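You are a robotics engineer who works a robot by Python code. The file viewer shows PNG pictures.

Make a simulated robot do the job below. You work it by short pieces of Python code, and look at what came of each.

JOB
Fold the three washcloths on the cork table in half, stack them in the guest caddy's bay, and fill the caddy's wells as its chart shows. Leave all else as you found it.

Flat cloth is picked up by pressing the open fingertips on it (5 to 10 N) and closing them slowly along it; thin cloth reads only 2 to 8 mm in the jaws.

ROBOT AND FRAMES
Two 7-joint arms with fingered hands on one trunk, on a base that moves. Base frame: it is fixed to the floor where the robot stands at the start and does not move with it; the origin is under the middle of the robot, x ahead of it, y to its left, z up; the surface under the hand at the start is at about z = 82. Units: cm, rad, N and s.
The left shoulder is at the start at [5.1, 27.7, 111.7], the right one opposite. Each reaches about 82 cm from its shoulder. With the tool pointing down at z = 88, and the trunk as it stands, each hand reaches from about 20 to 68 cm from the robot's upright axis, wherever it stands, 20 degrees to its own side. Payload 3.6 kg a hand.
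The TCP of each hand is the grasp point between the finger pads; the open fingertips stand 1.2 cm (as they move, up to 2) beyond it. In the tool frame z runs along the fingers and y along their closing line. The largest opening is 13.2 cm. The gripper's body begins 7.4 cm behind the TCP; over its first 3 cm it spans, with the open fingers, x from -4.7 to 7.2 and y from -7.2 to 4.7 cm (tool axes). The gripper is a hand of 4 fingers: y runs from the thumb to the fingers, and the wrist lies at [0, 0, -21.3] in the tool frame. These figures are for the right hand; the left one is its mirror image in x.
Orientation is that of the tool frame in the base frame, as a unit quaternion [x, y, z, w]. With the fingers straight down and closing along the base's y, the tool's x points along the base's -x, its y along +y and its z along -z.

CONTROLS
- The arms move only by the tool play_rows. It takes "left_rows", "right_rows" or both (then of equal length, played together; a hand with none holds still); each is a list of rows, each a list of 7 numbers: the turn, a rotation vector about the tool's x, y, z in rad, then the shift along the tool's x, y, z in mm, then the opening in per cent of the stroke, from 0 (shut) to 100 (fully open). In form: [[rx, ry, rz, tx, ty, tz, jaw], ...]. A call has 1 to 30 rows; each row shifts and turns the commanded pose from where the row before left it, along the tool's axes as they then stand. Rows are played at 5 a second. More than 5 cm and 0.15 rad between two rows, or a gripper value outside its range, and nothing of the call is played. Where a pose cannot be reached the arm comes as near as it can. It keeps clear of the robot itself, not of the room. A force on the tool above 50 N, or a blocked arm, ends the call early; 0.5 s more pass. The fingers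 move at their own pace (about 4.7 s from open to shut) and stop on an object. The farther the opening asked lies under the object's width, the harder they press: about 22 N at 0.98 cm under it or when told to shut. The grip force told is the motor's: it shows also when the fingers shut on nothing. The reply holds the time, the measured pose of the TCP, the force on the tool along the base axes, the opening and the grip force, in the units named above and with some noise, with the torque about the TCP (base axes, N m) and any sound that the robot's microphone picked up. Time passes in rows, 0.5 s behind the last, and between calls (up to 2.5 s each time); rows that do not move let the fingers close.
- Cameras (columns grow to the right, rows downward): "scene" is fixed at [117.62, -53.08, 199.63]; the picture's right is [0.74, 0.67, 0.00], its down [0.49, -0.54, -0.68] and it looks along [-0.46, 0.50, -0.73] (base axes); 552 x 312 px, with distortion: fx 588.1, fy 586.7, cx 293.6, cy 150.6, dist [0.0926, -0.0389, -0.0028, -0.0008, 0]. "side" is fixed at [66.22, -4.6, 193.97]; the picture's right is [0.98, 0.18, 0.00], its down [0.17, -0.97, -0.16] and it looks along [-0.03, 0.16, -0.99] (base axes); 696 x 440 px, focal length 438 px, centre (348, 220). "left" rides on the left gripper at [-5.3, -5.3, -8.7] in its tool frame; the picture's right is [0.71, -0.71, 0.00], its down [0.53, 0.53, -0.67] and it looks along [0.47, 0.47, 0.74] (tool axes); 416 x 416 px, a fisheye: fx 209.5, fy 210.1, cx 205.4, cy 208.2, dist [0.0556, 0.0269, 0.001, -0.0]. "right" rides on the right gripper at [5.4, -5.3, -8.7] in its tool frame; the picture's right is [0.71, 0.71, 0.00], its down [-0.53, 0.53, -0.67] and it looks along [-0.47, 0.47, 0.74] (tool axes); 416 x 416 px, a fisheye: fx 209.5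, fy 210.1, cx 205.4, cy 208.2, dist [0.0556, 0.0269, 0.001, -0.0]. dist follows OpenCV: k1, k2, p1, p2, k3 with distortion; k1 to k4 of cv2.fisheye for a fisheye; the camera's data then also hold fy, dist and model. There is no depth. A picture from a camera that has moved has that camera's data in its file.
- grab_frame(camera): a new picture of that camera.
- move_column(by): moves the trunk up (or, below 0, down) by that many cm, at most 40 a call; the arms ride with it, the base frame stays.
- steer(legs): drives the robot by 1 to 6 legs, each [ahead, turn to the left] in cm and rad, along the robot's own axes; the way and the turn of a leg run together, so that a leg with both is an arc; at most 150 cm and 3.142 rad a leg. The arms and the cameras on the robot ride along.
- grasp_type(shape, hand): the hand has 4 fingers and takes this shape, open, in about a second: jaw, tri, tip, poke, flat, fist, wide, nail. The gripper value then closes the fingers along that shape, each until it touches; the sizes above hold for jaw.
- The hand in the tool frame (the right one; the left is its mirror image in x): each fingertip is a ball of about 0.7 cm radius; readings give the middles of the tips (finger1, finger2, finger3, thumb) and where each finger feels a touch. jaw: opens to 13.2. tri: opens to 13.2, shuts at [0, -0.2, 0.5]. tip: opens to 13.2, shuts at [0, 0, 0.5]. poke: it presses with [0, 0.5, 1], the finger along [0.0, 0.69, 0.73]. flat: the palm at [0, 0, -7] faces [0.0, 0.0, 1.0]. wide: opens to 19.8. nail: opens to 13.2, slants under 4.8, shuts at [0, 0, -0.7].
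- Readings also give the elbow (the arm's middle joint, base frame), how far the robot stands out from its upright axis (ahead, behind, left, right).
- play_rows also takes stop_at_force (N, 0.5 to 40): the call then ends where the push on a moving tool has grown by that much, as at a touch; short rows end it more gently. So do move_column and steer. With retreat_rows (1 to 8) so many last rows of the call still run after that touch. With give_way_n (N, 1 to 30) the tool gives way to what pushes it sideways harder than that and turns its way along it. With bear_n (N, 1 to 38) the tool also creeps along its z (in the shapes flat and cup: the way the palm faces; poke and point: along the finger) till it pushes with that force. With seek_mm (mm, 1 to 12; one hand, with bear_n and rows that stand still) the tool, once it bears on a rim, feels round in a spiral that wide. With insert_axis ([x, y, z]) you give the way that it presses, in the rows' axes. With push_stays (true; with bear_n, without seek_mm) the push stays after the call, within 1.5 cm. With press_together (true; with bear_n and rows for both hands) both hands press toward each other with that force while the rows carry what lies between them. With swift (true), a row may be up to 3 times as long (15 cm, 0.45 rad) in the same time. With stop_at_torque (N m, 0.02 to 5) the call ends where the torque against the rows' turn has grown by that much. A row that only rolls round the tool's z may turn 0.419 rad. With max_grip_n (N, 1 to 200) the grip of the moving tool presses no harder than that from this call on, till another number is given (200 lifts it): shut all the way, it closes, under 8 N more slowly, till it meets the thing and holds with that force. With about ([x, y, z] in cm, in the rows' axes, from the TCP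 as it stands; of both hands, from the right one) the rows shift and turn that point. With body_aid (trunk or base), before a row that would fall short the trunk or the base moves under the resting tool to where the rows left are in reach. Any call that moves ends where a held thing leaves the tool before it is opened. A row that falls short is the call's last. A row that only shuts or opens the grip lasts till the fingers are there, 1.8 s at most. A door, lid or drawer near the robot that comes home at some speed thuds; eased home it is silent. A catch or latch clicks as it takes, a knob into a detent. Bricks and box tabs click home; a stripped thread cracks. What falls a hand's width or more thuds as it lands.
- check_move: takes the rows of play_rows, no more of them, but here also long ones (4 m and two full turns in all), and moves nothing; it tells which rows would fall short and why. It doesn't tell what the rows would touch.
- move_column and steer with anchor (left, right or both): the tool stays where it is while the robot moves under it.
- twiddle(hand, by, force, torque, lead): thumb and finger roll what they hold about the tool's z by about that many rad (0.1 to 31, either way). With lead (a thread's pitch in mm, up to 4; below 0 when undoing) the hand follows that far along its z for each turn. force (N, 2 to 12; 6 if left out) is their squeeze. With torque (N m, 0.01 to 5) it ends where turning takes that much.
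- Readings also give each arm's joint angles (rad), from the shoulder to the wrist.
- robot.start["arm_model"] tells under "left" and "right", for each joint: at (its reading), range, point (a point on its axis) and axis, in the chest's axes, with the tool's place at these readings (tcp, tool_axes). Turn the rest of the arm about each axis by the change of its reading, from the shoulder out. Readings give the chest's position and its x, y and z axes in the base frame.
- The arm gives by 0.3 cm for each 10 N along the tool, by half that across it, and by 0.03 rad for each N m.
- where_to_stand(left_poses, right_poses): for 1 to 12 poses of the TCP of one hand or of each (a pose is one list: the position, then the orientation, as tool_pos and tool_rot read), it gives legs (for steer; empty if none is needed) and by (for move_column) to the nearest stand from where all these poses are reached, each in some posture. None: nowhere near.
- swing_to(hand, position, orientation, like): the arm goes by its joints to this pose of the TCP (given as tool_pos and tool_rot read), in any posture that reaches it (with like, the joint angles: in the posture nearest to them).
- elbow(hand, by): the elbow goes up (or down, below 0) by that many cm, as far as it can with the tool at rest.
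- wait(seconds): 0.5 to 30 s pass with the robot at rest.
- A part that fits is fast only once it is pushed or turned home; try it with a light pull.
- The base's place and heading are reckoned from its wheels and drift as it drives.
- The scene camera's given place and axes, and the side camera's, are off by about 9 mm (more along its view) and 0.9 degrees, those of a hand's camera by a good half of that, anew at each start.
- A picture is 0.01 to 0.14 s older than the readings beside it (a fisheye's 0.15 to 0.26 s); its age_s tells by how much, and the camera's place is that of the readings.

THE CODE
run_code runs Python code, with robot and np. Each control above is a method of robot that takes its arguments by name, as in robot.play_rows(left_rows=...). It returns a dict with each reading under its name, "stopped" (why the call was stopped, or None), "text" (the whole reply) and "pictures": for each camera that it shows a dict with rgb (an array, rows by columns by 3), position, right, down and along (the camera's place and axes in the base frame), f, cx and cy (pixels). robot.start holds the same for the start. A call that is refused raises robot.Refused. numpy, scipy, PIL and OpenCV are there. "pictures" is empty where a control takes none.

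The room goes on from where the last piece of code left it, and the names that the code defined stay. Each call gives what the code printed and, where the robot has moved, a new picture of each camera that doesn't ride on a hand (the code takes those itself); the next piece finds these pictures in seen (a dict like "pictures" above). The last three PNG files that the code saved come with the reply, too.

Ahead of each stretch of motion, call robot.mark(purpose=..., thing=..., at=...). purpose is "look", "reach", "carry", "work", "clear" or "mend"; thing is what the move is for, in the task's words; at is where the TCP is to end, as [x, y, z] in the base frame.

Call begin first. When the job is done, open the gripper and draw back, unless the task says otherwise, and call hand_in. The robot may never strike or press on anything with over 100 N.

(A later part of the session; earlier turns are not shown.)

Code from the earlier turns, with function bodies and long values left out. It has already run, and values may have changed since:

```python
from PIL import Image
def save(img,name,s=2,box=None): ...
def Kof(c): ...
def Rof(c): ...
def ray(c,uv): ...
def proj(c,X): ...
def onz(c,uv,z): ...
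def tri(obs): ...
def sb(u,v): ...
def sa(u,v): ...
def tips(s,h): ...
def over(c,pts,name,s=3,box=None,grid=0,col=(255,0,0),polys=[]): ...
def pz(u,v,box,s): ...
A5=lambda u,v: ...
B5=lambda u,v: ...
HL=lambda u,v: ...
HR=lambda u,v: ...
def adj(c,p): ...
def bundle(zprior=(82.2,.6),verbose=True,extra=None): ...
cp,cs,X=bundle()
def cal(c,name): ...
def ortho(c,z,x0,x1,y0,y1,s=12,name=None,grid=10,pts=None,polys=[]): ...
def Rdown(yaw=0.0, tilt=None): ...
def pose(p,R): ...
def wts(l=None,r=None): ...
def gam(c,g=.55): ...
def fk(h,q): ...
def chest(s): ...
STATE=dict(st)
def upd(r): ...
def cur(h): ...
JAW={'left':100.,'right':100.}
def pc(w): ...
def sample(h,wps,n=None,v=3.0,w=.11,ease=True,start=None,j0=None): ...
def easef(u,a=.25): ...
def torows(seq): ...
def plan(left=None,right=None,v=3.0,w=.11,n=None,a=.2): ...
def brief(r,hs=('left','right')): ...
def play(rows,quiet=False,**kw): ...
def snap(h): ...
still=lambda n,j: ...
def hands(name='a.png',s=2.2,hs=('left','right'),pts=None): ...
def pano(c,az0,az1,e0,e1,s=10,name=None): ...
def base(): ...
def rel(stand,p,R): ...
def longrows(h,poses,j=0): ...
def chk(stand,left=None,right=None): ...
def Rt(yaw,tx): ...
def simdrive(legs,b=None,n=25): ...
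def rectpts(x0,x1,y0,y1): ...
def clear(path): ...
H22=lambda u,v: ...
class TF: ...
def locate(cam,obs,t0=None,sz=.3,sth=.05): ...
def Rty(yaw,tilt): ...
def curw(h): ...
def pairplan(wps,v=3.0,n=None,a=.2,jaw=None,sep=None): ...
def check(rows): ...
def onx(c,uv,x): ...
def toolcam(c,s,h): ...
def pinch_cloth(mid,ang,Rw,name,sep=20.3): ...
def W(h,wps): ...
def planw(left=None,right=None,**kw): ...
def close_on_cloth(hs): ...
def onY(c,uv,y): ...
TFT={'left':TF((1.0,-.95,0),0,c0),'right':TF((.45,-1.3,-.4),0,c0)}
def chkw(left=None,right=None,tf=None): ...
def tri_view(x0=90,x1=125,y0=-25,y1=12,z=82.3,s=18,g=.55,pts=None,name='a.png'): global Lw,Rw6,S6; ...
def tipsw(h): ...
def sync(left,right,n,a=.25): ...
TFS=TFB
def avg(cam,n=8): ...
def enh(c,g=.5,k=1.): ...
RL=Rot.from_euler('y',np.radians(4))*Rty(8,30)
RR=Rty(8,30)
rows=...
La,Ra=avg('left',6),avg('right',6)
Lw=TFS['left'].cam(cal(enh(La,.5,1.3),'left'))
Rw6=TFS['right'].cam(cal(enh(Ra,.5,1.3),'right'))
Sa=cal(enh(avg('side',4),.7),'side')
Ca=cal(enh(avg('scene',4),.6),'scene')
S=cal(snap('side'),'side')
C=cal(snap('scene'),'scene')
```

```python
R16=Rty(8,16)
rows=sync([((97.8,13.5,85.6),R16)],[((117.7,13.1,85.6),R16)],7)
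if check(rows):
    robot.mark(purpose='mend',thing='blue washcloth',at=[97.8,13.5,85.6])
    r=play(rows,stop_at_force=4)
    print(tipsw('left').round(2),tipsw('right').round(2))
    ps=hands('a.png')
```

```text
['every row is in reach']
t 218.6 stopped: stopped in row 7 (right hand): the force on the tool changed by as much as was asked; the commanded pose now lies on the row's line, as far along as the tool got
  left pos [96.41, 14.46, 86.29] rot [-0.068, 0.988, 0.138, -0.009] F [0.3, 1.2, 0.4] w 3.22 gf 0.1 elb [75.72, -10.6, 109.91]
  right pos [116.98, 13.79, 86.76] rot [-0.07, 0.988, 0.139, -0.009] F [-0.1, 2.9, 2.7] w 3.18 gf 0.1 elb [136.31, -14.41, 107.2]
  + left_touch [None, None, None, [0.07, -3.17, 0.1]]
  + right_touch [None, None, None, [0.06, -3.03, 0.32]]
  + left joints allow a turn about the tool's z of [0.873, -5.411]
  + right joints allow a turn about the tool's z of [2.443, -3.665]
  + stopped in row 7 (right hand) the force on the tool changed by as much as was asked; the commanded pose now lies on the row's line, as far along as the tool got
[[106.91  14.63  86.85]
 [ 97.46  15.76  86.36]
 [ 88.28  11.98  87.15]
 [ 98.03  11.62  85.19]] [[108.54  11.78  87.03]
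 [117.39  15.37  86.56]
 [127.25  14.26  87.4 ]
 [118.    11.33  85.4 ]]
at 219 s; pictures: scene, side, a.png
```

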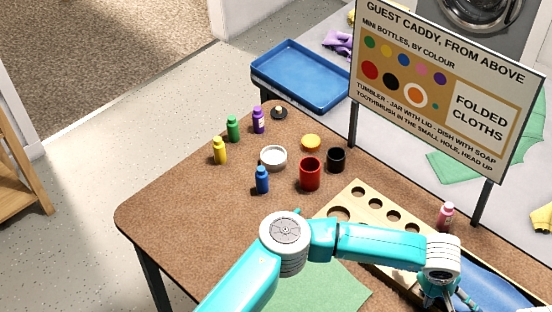

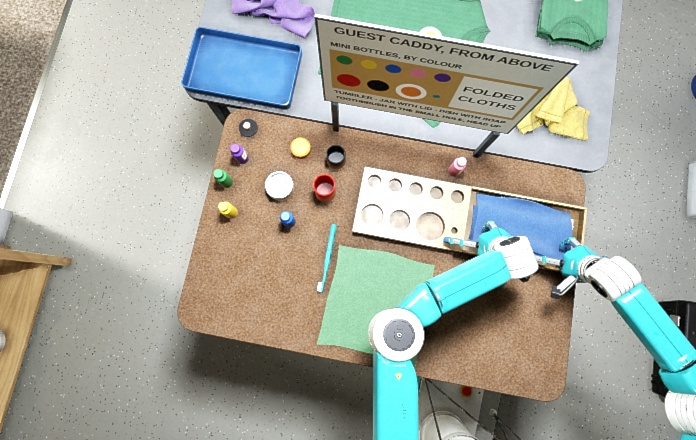

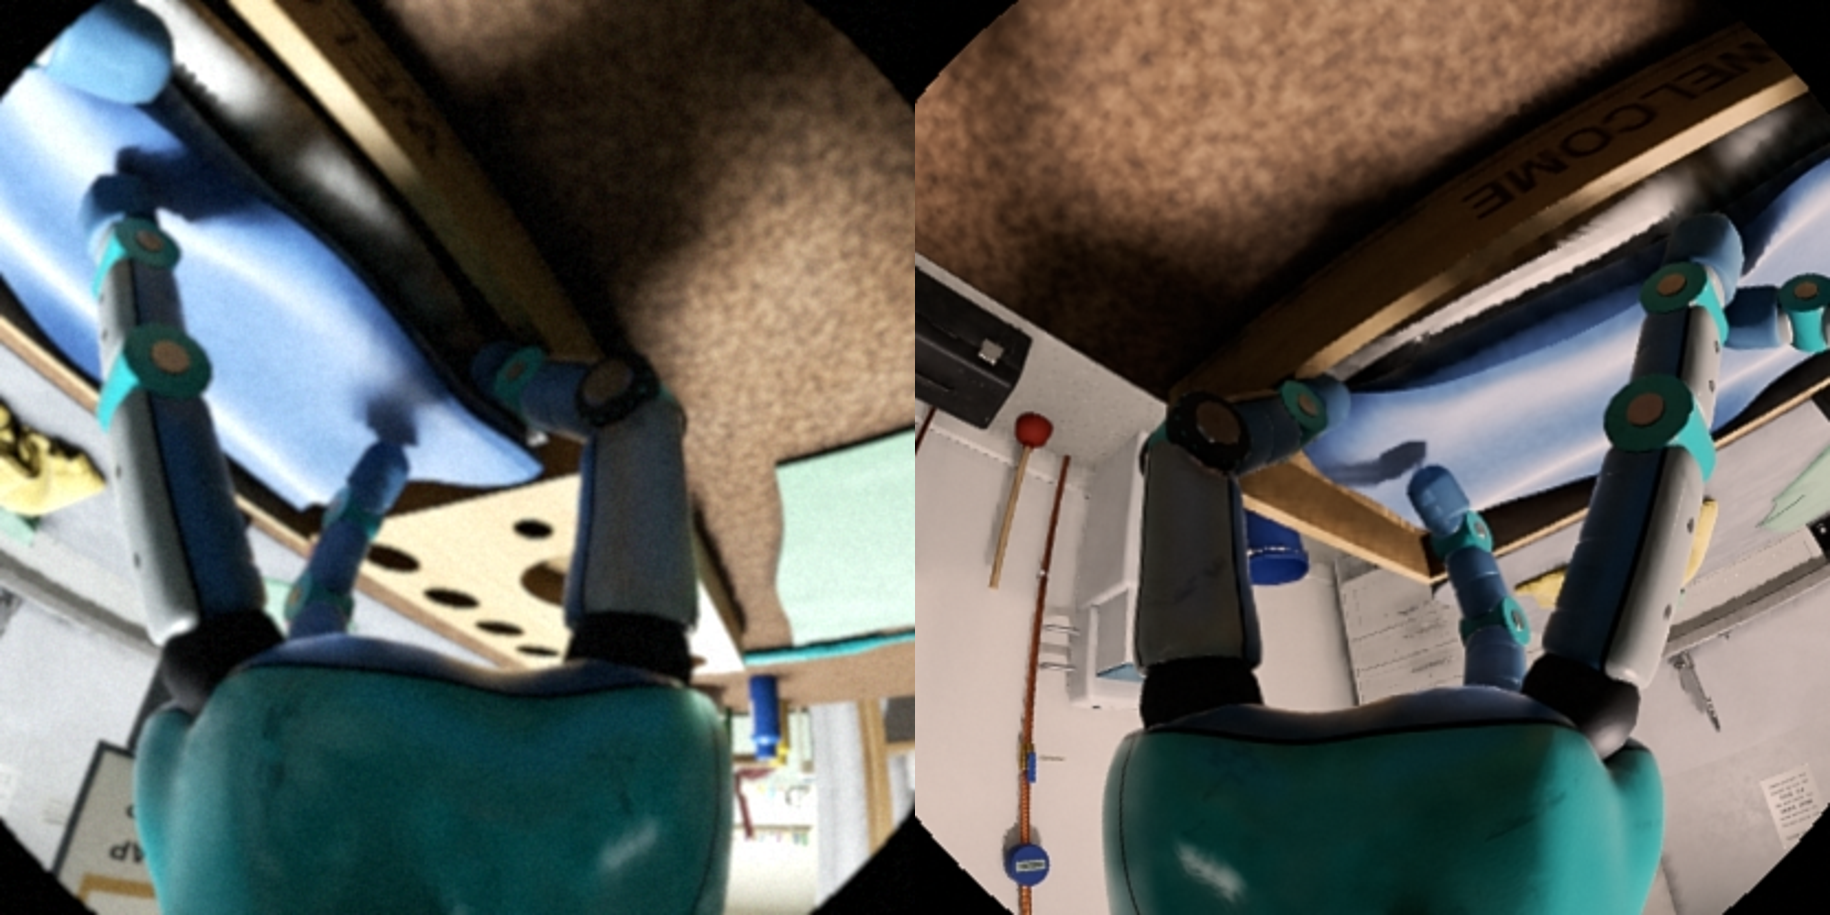

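```python
Lp=avg('left') if False else None
def av(cam,n=5):
    ps=[snap(cam) for _ in range(n)]; p=dict(ps[-1]); p['rgb']=np.mean([q['rgb'].astype(float) for q in ps],0).round().astype(np.uint8); return p
L7=TFS['left'].cam(cal(av('left'),'left')); R7=TFS['right'].cam(cal(av('right'),'right'))
a=over(gam(L7,.5),tipsw('left'),'a.png',5,(100,80,330,280),grid=10)
b=over(gam(R7,.5),tipsw('right'),'b.png',5,(100,90,380,290),grid=10)
print(L7['position'],R7['position'])
```

```text
[103.99   6.33  93.78] [113.23   4.12  93.55]
at 219 s; pictures: a.png, b.png
```

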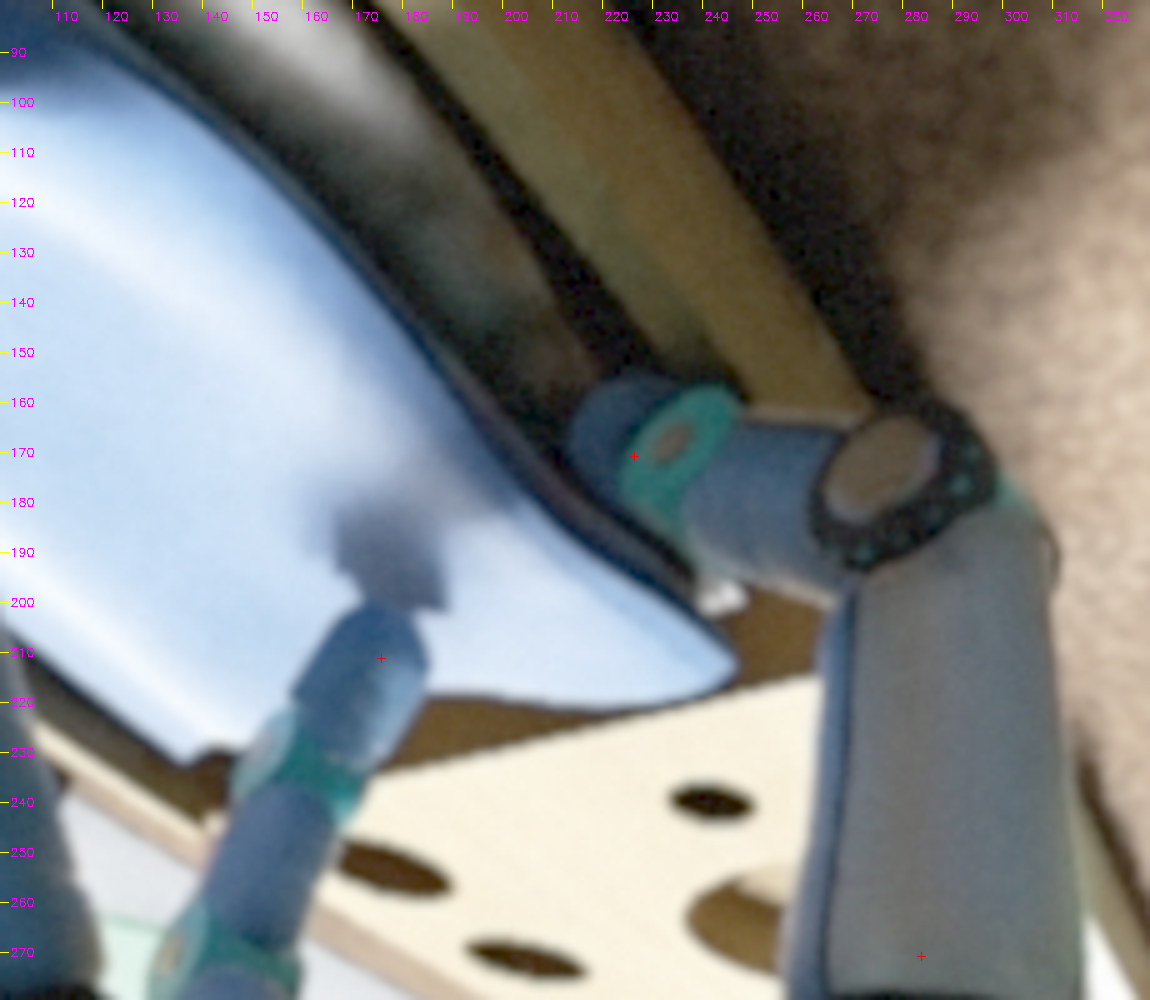

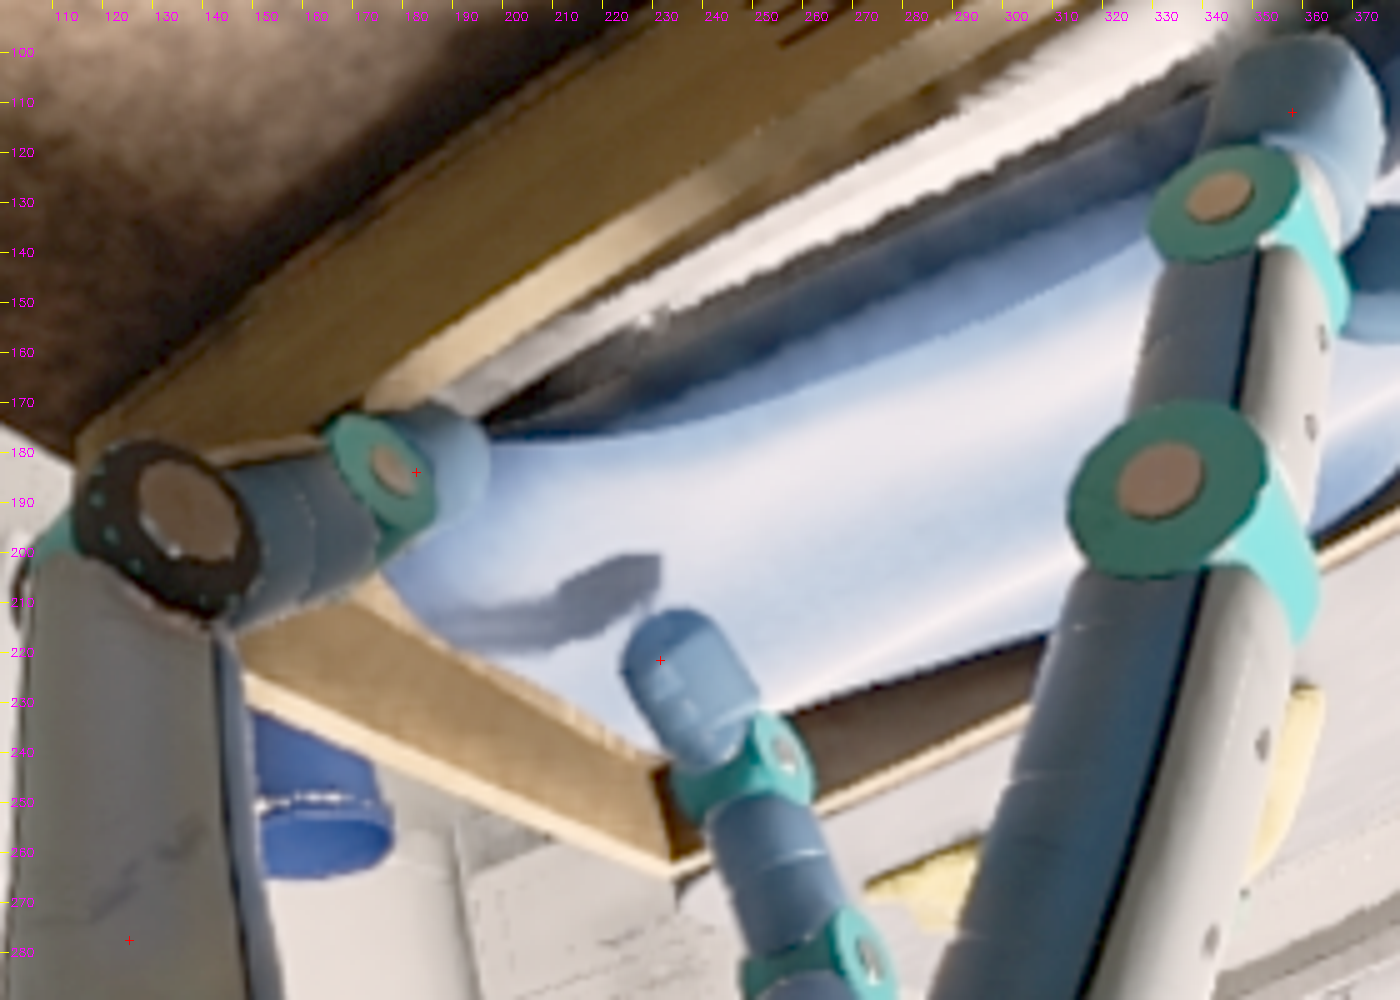

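```python
for nm,c,bot,top,inn in(('L',L7,(250,120),(219,120),(203,120)),('R',R7,(170,133),(215,147),(225,150))):
    b_=onz(c,bot,82.1); print(nm,'bottom',b_.round(2))
    t_=onY(c,top,b_[1]); print('  top outer',t_.round(2)); print('  inner at that z',onz(c,inn,t_[2]).round(2))
print('R corner far',[onx(R7,(234,265),x).round(2) for x in(122.5,123,123.5)])
print('L small hole',[onz(L7,(242,240),z).round(2) for z in(84.5,85,85.3)], X['h_small'])
print('L h5',[onz(L7,(178,254),z).round(2) for z in(84.5,85,85.3)], X['h5'])
print('L fold corner',[onz(L7,(247,212),z).round(2) for z in(84.5,85,85.5,86)])
print('L fold near thumb',[onz(L7,(203,180),z).round(2) for z in(84,84.5,85,85.5)])
print('R fold near thumb',[onz(R7,(200,178),z).round(2) for z in(84,84.5,85,85.5)])
```

```text
L bottom [[98.71  9.89 82.1 ]]
Traceback (most recent call last):
  File "code75", line 4, in <module>
    t_=onY(c,top,b_[1]); print('  top outer',t_.round(2)); print('  inner at that z',onz(c,inn,t_[2]).round(2))
                 ~~^^^
IndexError: index 1 is out of bounds for axis 0 with size 1
at 219 s; pictures: none, as the robot has not moved
```

```python
def Z(c,uv,z): return np.ravel(onz(c,uv,z))
def hit(c,uv,ax,val):
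    p=Z(c,uv,80.); o=np.array(c['position']); d=p-o; return o+d*(val-o[ax])/d[ax]
for nm,c,bot,top,inn in(('L',L7,(250,120),(219,120),(203,120)),('R',R7,(170,133),(215,147),(225,150))):
    b_=Z(c,bot,82.1); print(nm,'bottom',b_.round(2))
    t_=hit(c,top,1,b_[1]); print('  top outer',t_.round(2)); print('  inner at that z',Z(c,inn,t_[2]).round(2))
print('R corner far',[hit(R7,(234,265),0,x).round(2) for x in(122.5,123,123.5)])
print('L small hole',[Z(L7,(242,240),z).round(2) for z in(84.5,85,85.3)], X['h_small'])
print('L h5',[Z(L7,(178,254),z).round(2) for z in(84.5,85,85.3)], X['h5'])
print('L fold corner',[Z(L7,(247,212),z).round(2) for z in(84.5,85,85.5,86)])
print('L fold near thumb',[Z(L7,(203,180),z).round(2) for z in(84,84.5,85,85.5)])
print('R fold near thumb',[Z(R7,(200,178),z).round(2) for z in(84,84.5,85,85.5)])
```

```text
L bottom [98.71  9.89 82.1 ]
  top outer [101.04   9.89  85.81]
  inner at that z [101.4   10.48  85.81]
R bottom [117.5   10.06  82.1 ]
  top outer [115.08  10.06  85.92]
  inner at that z [114.82  10.54  85.92]
R corner far [array([122.5 ,  25.69,  85.56]), array([123.  ,  26.85,  85.13]), array([123.5 ,  28.02,  84.7 ])]
L small hole [array([90.  , 15.32, 84.5 ]), array([90.75, 14.83, 85.  ]), array([91.2 , 14.54, 85.3 ])] [90.28 15.03 84.49]
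L h5 [array([89.45, 24.13, 84.5 ]), array([90.23, 23.17, 85.  ]), array([90.7 , 22.59, 85.3 ])] [89.89 23.88 84.49]
L fold corner [array([93.49, 12.91, 84.5 ]), array([94.05, 12.55, 85.  ]), array([94.62, 12.2 , 85.5 ]), array([95.18, 11.84, 86.  ])]
L fold near thumb [array([97.24, 14.26, 84.  ]), array([97.58, 13.85, 84.5 ]), array([97.93, 13.45, 85.  ]), array([98.27, 13.04, 85.5 ])]
R fold near thumb [array([117.68,  12.95,  84.  ]), array([117.44,  12.49,  84.5 ]), array([117.21,  12.03,  85.  ]), array([116.98,  11.57,  85.5 ])]
at 219 s; pictures: none, as the robot has not moved
```

```python
def seqrows(h,seq):
    # seq: list of (world pos, world Rot, jaw%)
    p,R=cur(h); return torows([(p,R,JAW[h])]+[(TFS[h].o(np.array(a,float)),TFS[h].oR(b),float(j)) for a,b,j in seq])
pl,pr=curw('left')[0],curw('right')[0]
el,er=np.array([97.7,14.5,85.3]),np.array([117.6,13.7,85.3])
fy=[.35,.65,.85,1,1,1,1,1,1]; fz=[.08,.3,.55,.78,.93,1,1,1,1]; w=[2.9,2.55,2.2,1.8,1.3,.7,0,0,0]
rows={h+'_rows':seqrows(h,[((p[0]+(e[0]-p[0])*a,p[1]+(e[1]-p[1])*a,p[2]+(e[2]-p[2])*b),R16,pc(c)) for a,b,c in zip(fy,fz,w)]) for h,p,e in(('left',pl,el),('right',pr,er))}
if check(rows):
    robot.mark(purpose='mend',thing='blue washcloth',at=[97.7,14.5,85.3])
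    r=play(rows); print(r['left_fingertips'],r['right_fingertips'])
    ps=hands('a.png')
```

```text
['every row is in reach']
t 221.3 stopped: None
  left pos [96.3, 15.32, 85.44] rot [-0.07, 0.988, 0.138, -0.012] F [0.8, 0.0, 3.2] w 1.4 gf 21.3 elb [76.51, -10.51, 109.41]
  right pos [116.91, 14.19, 85.62] rot [-0.069, 0.988, 0.139, -0.009] F [-0.5, 0.0, 1.5] w 1.29 gf 22.3 elb [135.52, -14.51, 106.7]
  + left_mean force [0.17, -0.21, 2.04]
  + left_touch [None, None, [8.1, -0.11, 0.47], None]
  + right_mean force [-0.51, 0.04, 1.74]
  + left joints allow a turn about the tool's z of [0.873, -5.411]
  + right joints allow a turn about the tool's z of [2.443, -3.665]
[[-7.71, -0.07, 0.25], [0.01, 0.7, 0.21], [8.17, 0.01, 0.02], [0.01, -0.95, 0.17]] [[7.62, 0.04, 0.3], [0.02, 0.62, 0.14], [-7.53, 0.01, 0.41], [0.02, -0.84, 0.32]]
at 221 s; pictures: scene, side, a.png
```

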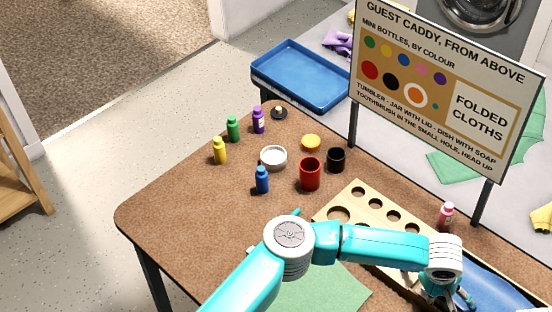

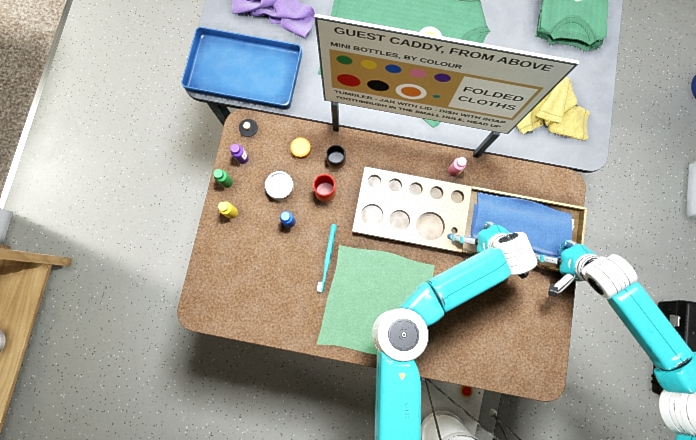

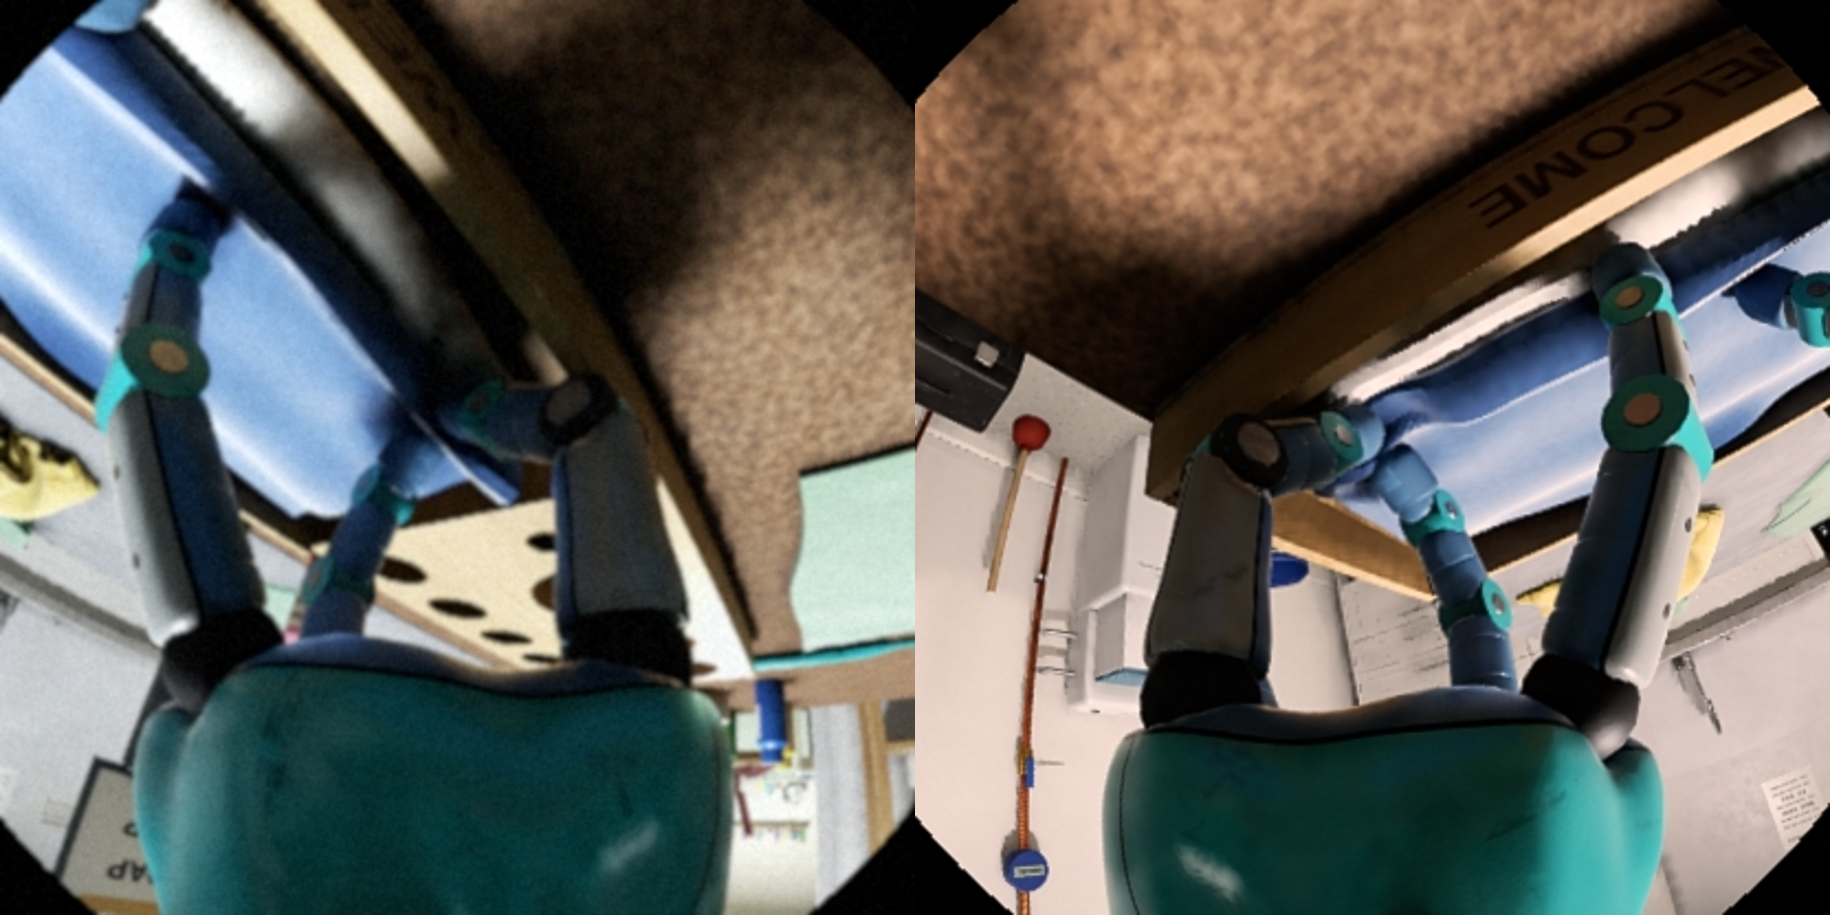

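```python
rows=pairplan([((107.7,15.2,87.8),-1.5,Rty(8,19),0),((107.7,17.3,91.3),-1.2,Rty(8,25),0)],n=7)
if check(rows):
    robot.mark(purpose='mend',thing='blue washcloth',at=[97.7,17.5,91.3])
    r=play(rows)
    ps=hands('a.png')
```

```text
['every row is in reach']
t 223.1 stopped: None
  left pos [96.35, 18.37, 91.17] rot [-0.069, 0.974, 0.216, -0.015] F [0.4, 0.1, -0.1] w 1.4 gf 21.8 elb [76.49, -10.41, 112.22]
  right pos [117.04, 17.71, 91.54] rot [-0.067, 0.974, 0.216, -0.018] F [-0.2, -0.1, 1.0] w 1.29 gf 22.2 elb [136.1, -14.21, 109.21]
  + left joints allow a turn about the tool's z of [0.873, -5.411]
  + right joints allow a turn about the tool's z of [2.443, -3.665]
at 223 s; pictures: scene, side, a.png
```

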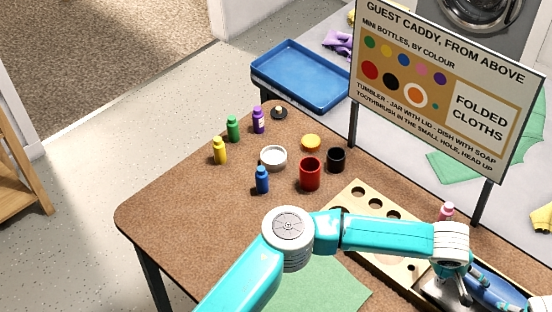

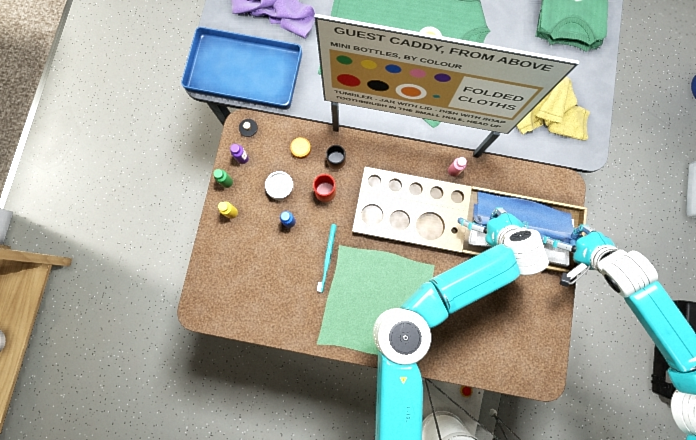

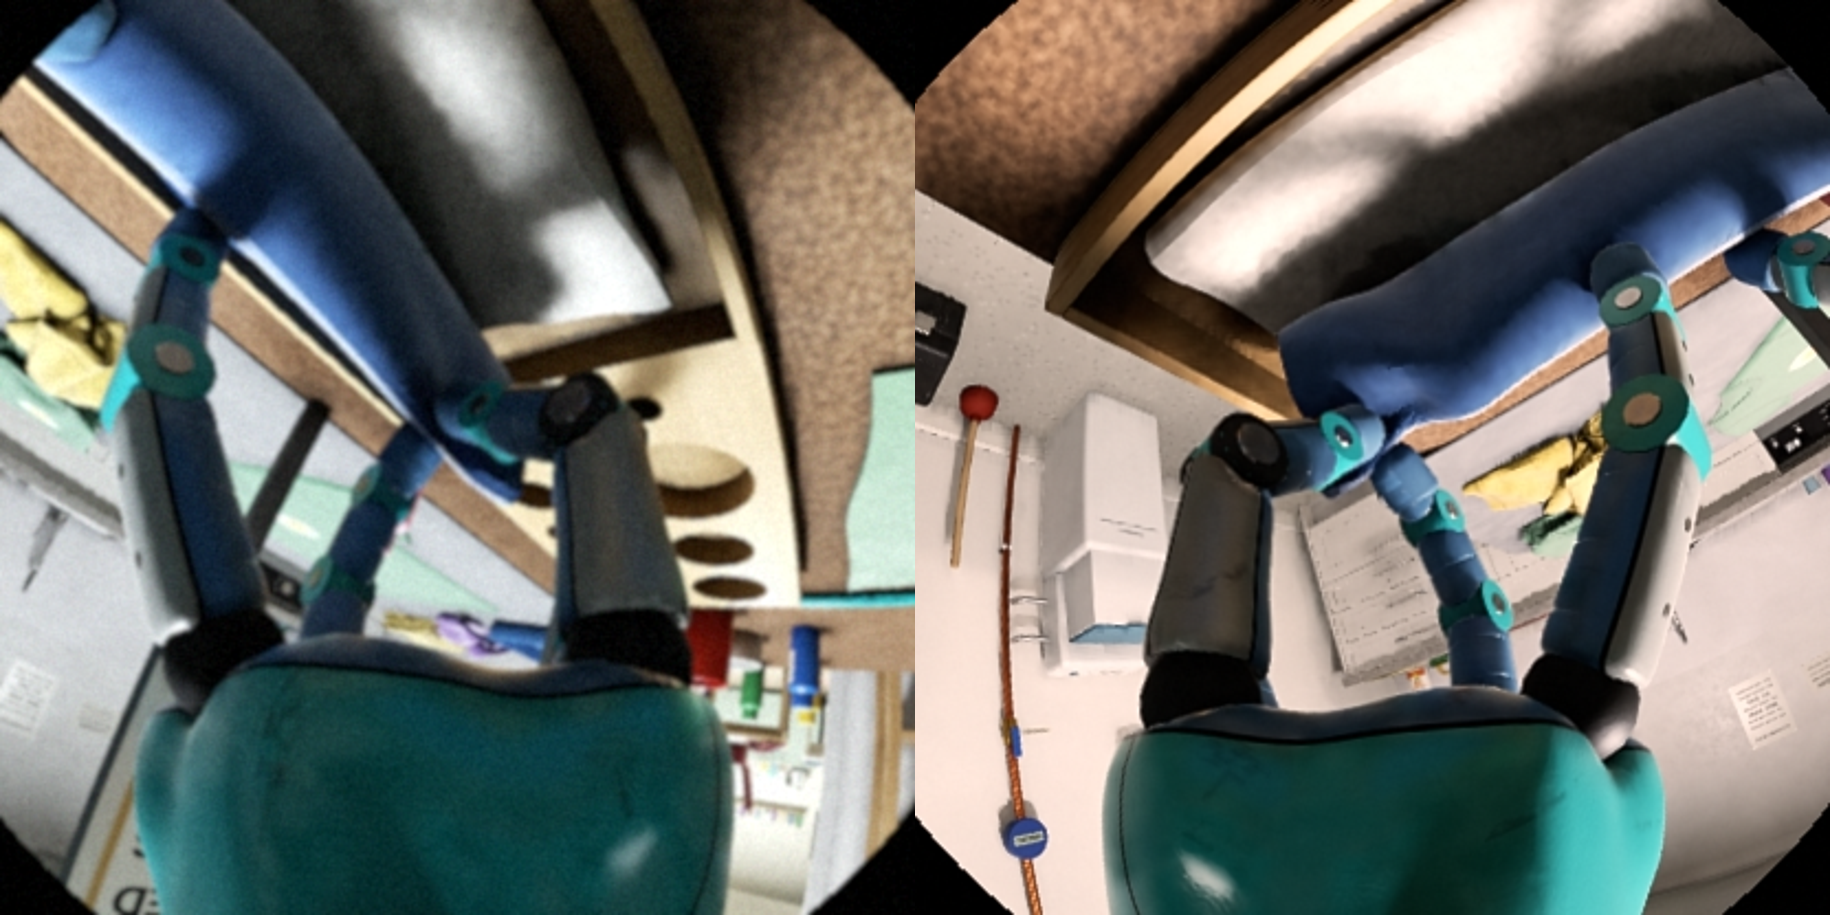

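```python
rows=pairplan([((107.7,19.3,96.5),-1,Rty(8,28),0),((107.7,16.5,101.3),-.8,Rty(8,22),0),((107.5,5,101.8),-.4,Rty(8,8),0),((107.2,-9.5,99),0,Rty(8,0),0)],n=20)
if check(rows):
    robot.mark(purpose='mend',thing='blue washcloth',at=[97.2,-9.5,99])
    r=play(rows)
    ps=hands('a.png')
```

```text
['every row is in reach']
t 227.5 stopped: None
  left pos [95.81, -8.6, 98.95] rot [-0.068, 0.998, 0.001, 0.001] F [0.8, 0.3, -0.2] w 1.36 gf 22.4 elb [67.61, -14.0, 116.8]
  right pos [116.44, -8.94, 99.25] rot [-0.069, 0.998, 0.002, 0.002] F [-0.3, -0.2, -0.4] w 1.26 gf 22.0 elb [144.2, -14.9, 115.3]
  + left joints allow a turn about the tool's z of [1.396, -4.538]
  + right joints allow a turn about the tool's z of [1.745, -4.189]
at 228 s; pictures: scene, side, a.png
```

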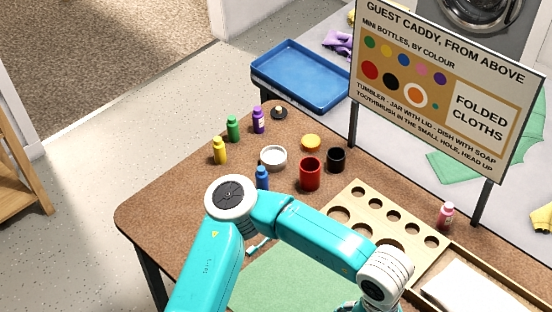

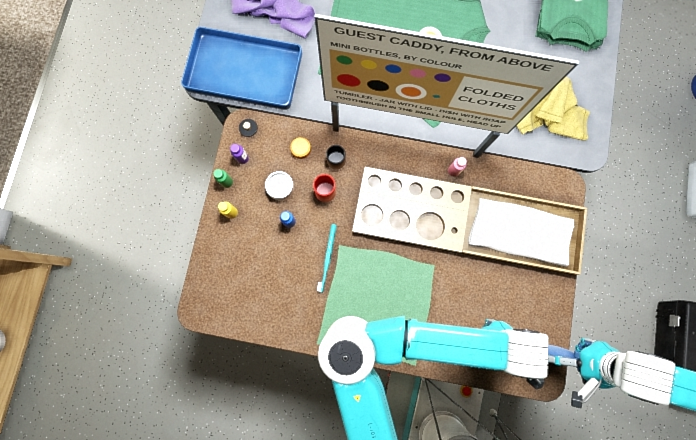

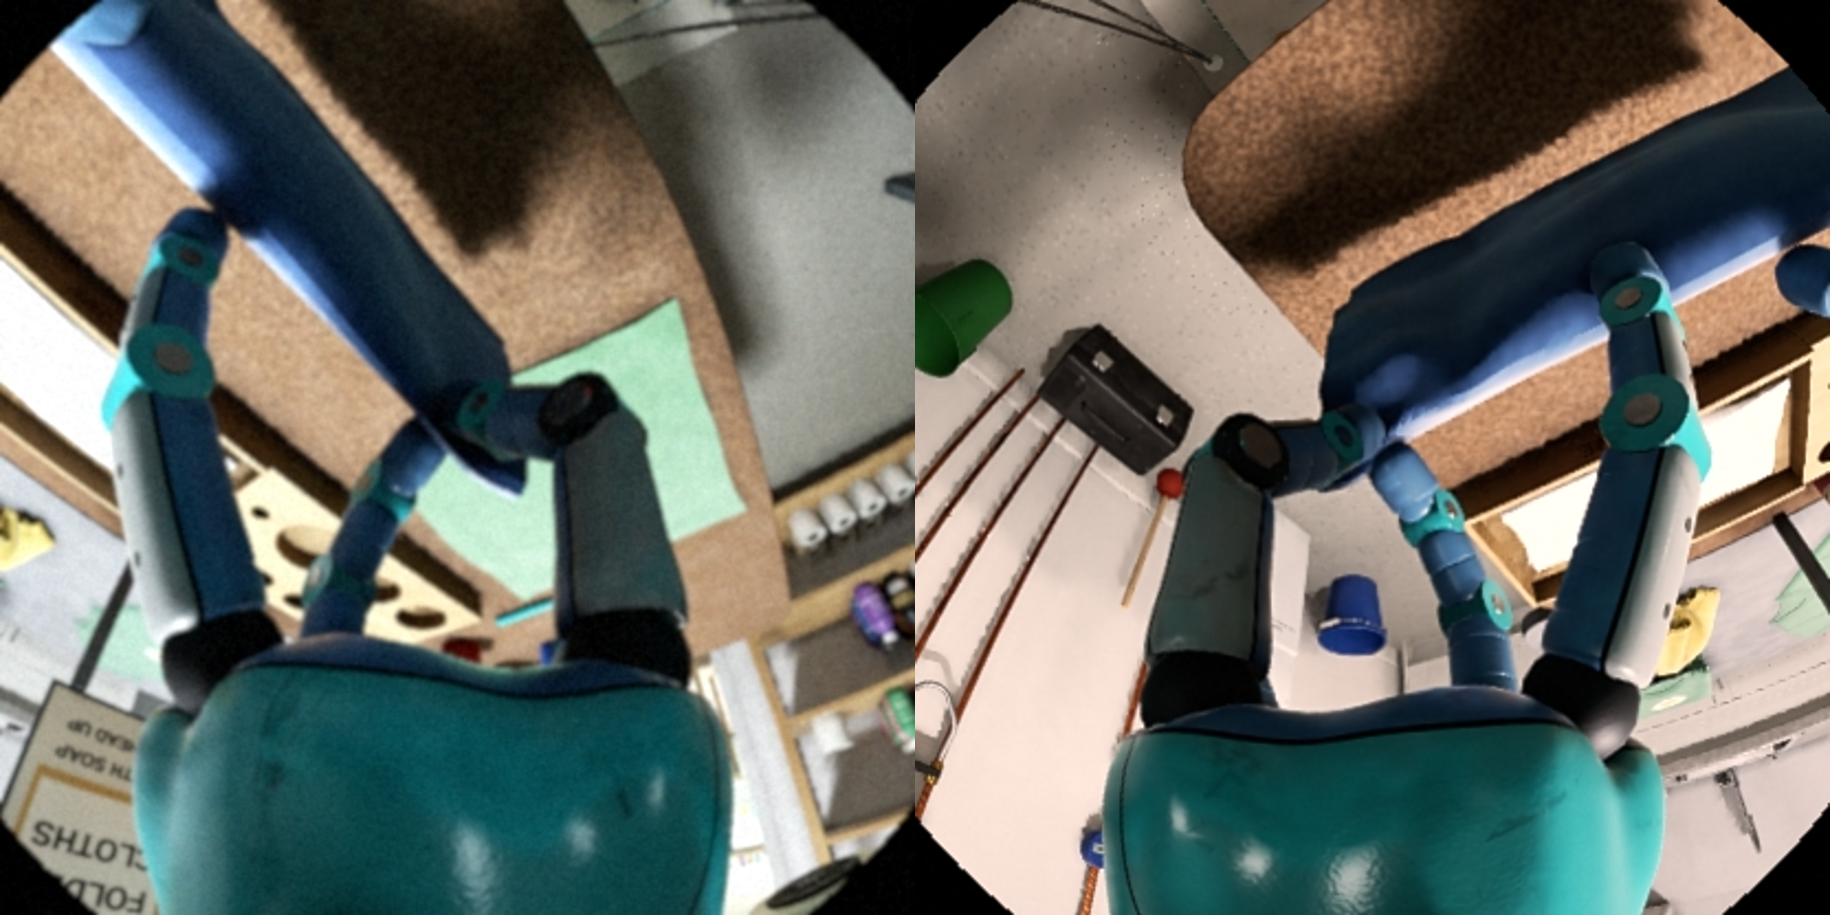

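```python
TFS=TFT
L8=TFS['left'].cam(cal(av('left',8),'left')); R8=TFS['right'].cam(cal(av('right',8),'right'))
a=over(gam(L8,.4),None,'a.png',4.5,(10,0,260,240),grid=10)
b=over(gam(R8,.4),None,'b.png',5,(160,10,416,240),grid=10)
print(curw('left')[0],curw('right')[0],L8['position'],R8['position'])
```

```text
[96.81 -9.55 98.95] [116.89 -10.24  98.85] [102.71 -14.44 108.34] [112.1  -17.03 107.99]
at 228 s; pictures: a.png, b.png
```

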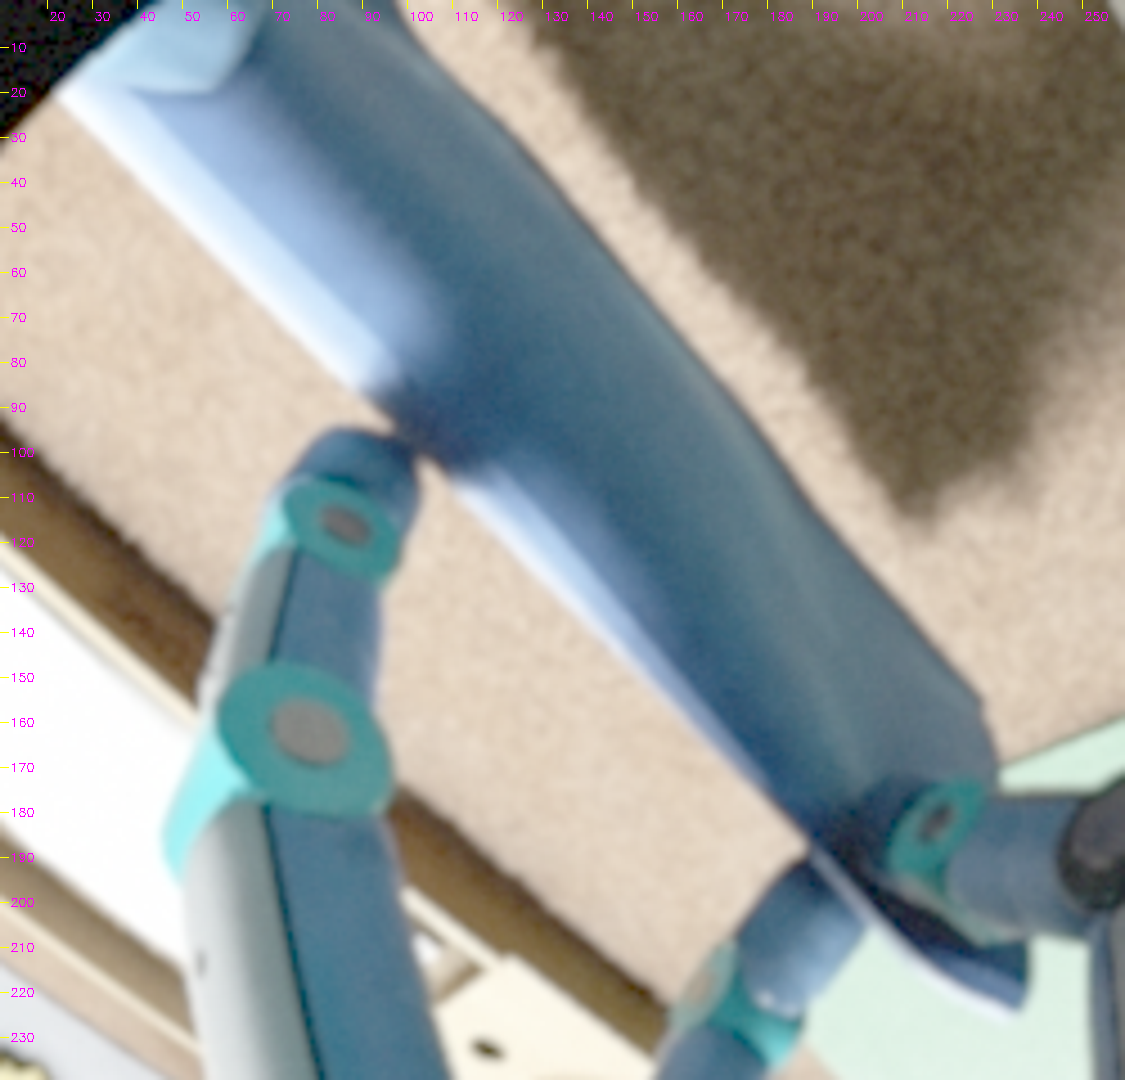

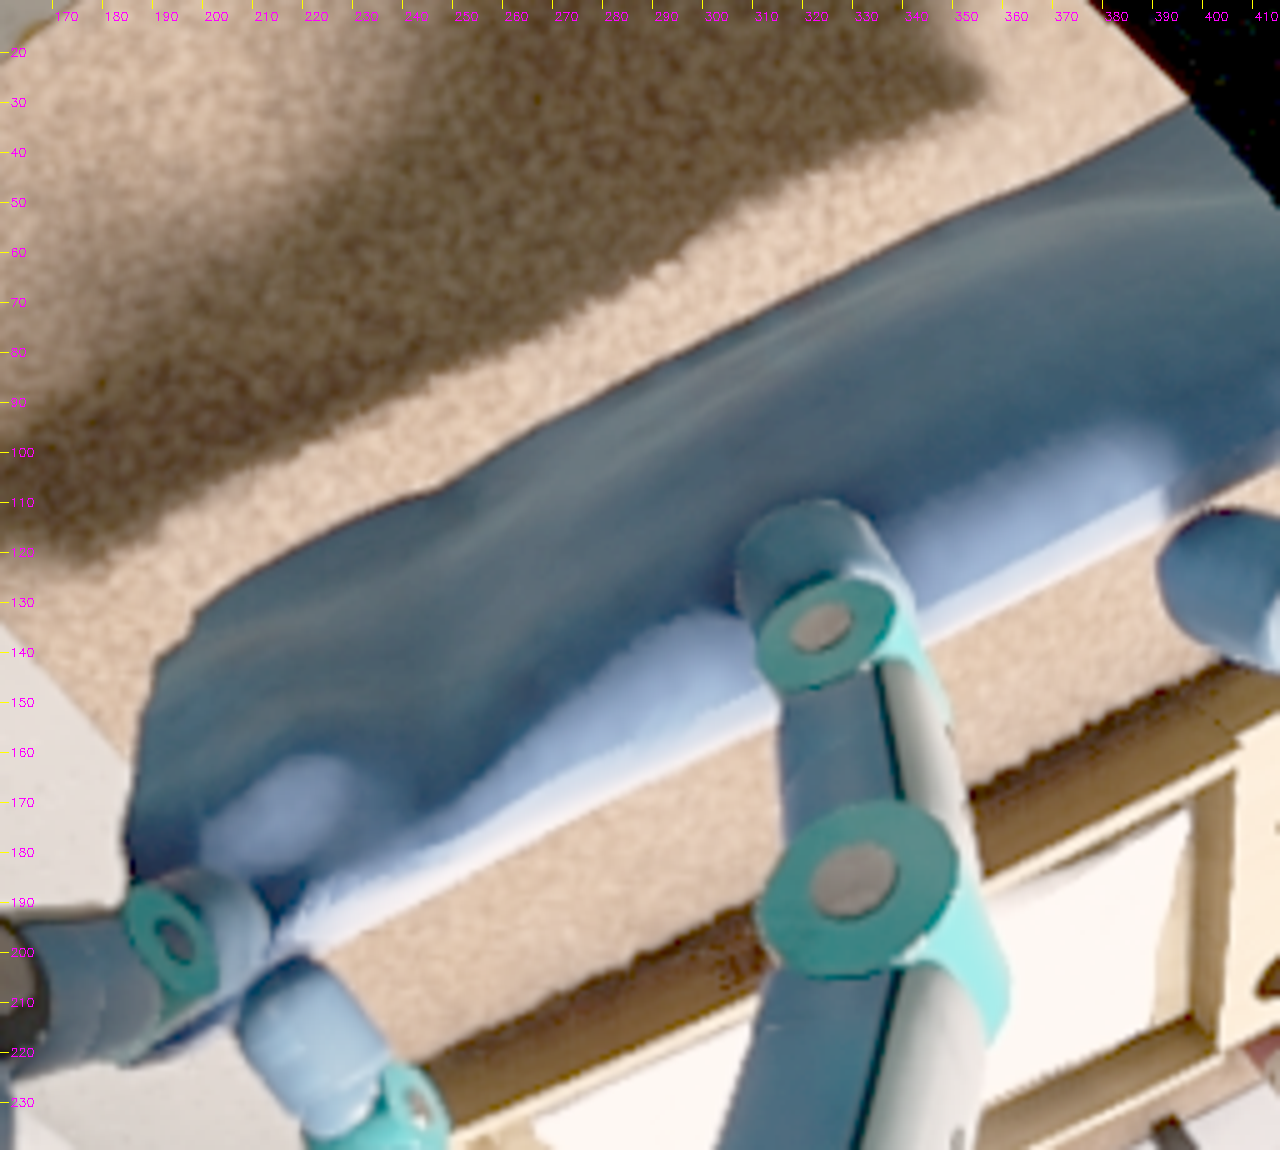

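```python
print('L top end',[hit(L8,(236,224),2,z).round(1) for z in(99,99.5,100)])
for z in (84,85,86,87,88,89,90): print(z,'L',Z(L8,(227,155),z).round(1),Z(L8,(231,170),z).round(1),'R',Z(R8,(191,142),z).round(1),Z(R8,(198,132),z).round(1))
# stereo on the lower edge in the middle
def edge_pts(c,pts): return [ (np.array(c['position']),Z(c,uv,80.)-np.array(c['position'])) for uv in pts]
for z in (84,86,88,90):
    print(z,'L edge',[Z(L8,uv,z)[:2].round(1).tolist() for uv in[(98,0),(124,30),(150,62),(175,92),(205,130)]],'\n   R edge',[Z(R8,uv,z)[:2].round(1).tolist() for uv in[(397,29),(350,52),(300,78),(248,107),(215,121)]])
S8=cal(av('side'),'side'); over(gam(S8,.6),None,'c.png',6,(470,300,640,420),grid=10);
```

```text
L top end [array([ 93.7, -10.2,  99. ]), array([ 94.2, -10.4,  99.5]), array([ 94.6, -10.6, 100. ])]
84 L [90.9 -9.1 84. ] [88.7 -8.2 84. ] R [120.   -9.5  84. ] [118.5 -10.   84. ]
85 L [91.4 -9.3 85. ] [89.2 -8.5 85. ] R [119.7  -9.8  85. ] [118.2 -10.3  85. ]
86 L [91.9 -9.5 86. ] [89.8 -8.8 86. ] R [119.3 -10.1  86. ] [118.  -10.6  86. ]
87 L [92.3 -9.7 87. ] [90.4 -9.  87. ] R [119.  -10.4  87. ] [117.7 -10.9  87. ]
88 L [ 92.8 -10.   88. ] [91.  -9.3 88. ] R [118.7 -10.7  88. ] [117.4 -11.2  88. ]
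89 L [ 93.3 -10.2  89. ] [91.5 -9.5 89. ] R [118.3 -11.   89. ] [117.2 -11.4  89. ]
90 L [ 93.8 -10.4  90. ] [92.1 -9.8 90. ] R [118.  -11.3  90. ] [116.9 -11.7  90. ]
84 L edge [[113.8, -9.4], [109.6, -9.3], [105.3, -9.1], [101.0, -9.0], [95.3, -8.8]] 
   R edge [[91.7, -8.5], [98.6, -8.7], [105.2, -8.9], [112.0, -9.1], [116.1, -9.9]]
86 L edge [[112.9, -9.9], [109.1, -9.7], [105.1, -9.5], [101.2, -9.4], [95.9, -9.3]] 
   R edge [[93.4, -9.2], [99.7, -9.4], [105.8, -9.5], [112.0, -9.8], [115.7, -10.5]]
88 L edge [[112.0, -10.3], [108.5, -10.1], [104.9, -9.9], [101.3, -9.9], [96.5, -9.8]] 
   R edge [[95.1, -9.9], [100.8, -10.1], [106.4, -10.2], [112.0, -10.4], [115.4, -11.1]]
90 L edge [[111.1, -10.7], [107.9, -10.6], [104.7, -10.4], [101.4, -10.3], [97.1, -10.2]] 
   R edge [[96.8, -10.6], [101.9, -10.8], [107.0, -10.9], [112.0, -11.1], [115.1, -11.7]]
at 228 s; pictures: c.png
```

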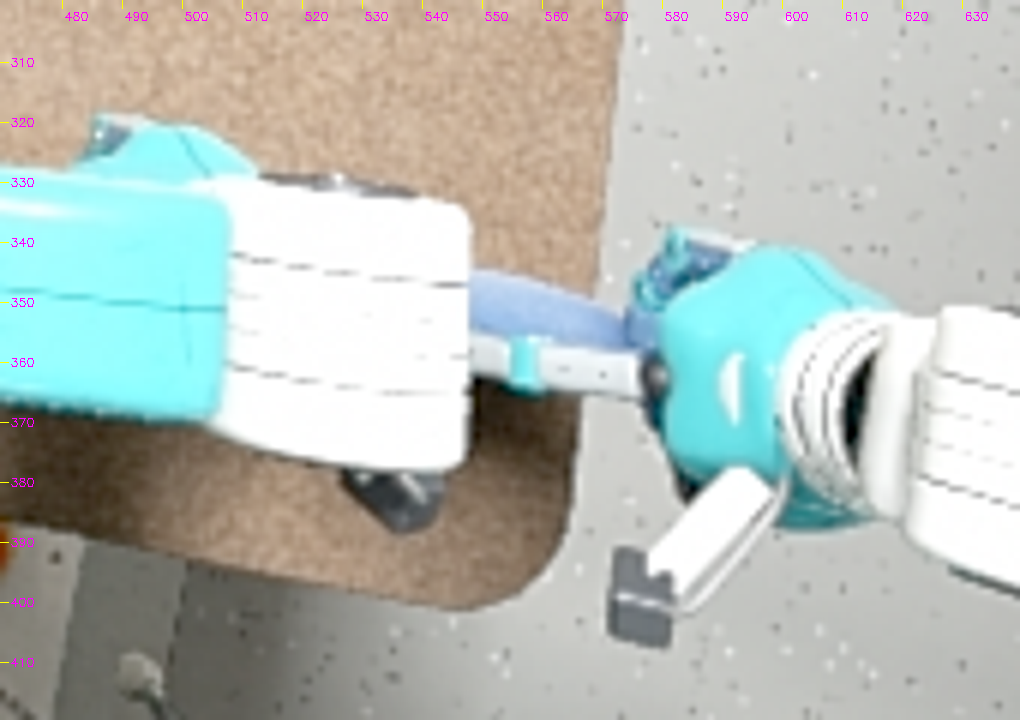

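```python
for yy,t in((-24,0),(-27,0),(-27,10),(-29,-10)):
    print(yy,t); chkw(left=[((96.8,-16,93),Rty(8,t)),((96.8,yy,85),Rty(8,t))],right=[((116.9,-16,93),Rty(8,t)),((116.9,yy,85),Rty(8,t))])
print('tilt look'); chkw(left=[((96.8,-10,97),Rty(8,35))],right=[((116.9,-10,97),Rty(8,35))])
```

```text
-24 0
   ['left hand would fall short: row 2 (row 2: joint 4, 6 at its end (1 is at the shoulder); short by 1.0 cm and 0.0 rad; another posture of the arm reaches the last pose; with body_aid the robot looks for a place from which the rows are in reach)']
-27 0
   ['left hand would fall short: row 2 (row 2: joint 4, 6 at its end (1 is at the shoulder); short by 5.2 cm and 0.0 rad; the last pose is in reach with the trunk moved by 10.0 cm; with body_aid the robot looks for a place from which the rows are in reach)']
-27 10
   ['left hand would fall short: row 2 (row 2: joint 4 at its end (1 is at the shoulder); short by 10.0 cm and 0.0 rad; the last pose is in reach with the trunk moved by 10.0 cm; with body_aid the robot looks for a place from which the rows are in reach)']
-29 -10
   ['left hand would fall short: row 2 (row 2: joint 4 at its end (1 is at the shoulder); short by 3.5 cm and 0.0 rad; the last pose is in reach with the trunk moved by 5.0 cm; with body_aid the robot looks for a place from which the rows are in reach)', "right hand would fall short: row 2 (row 2: the arm would meet the robot's body; short by 2.3 cm and 0.0 rad; the last pose is in reach with the trunk moved by 5.0 cm; with body_aid the robot looks for a place from which the rows are in reach)"]
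tilt look
   ['every row is in reach']
at 228 s; pictures: scene, side
```

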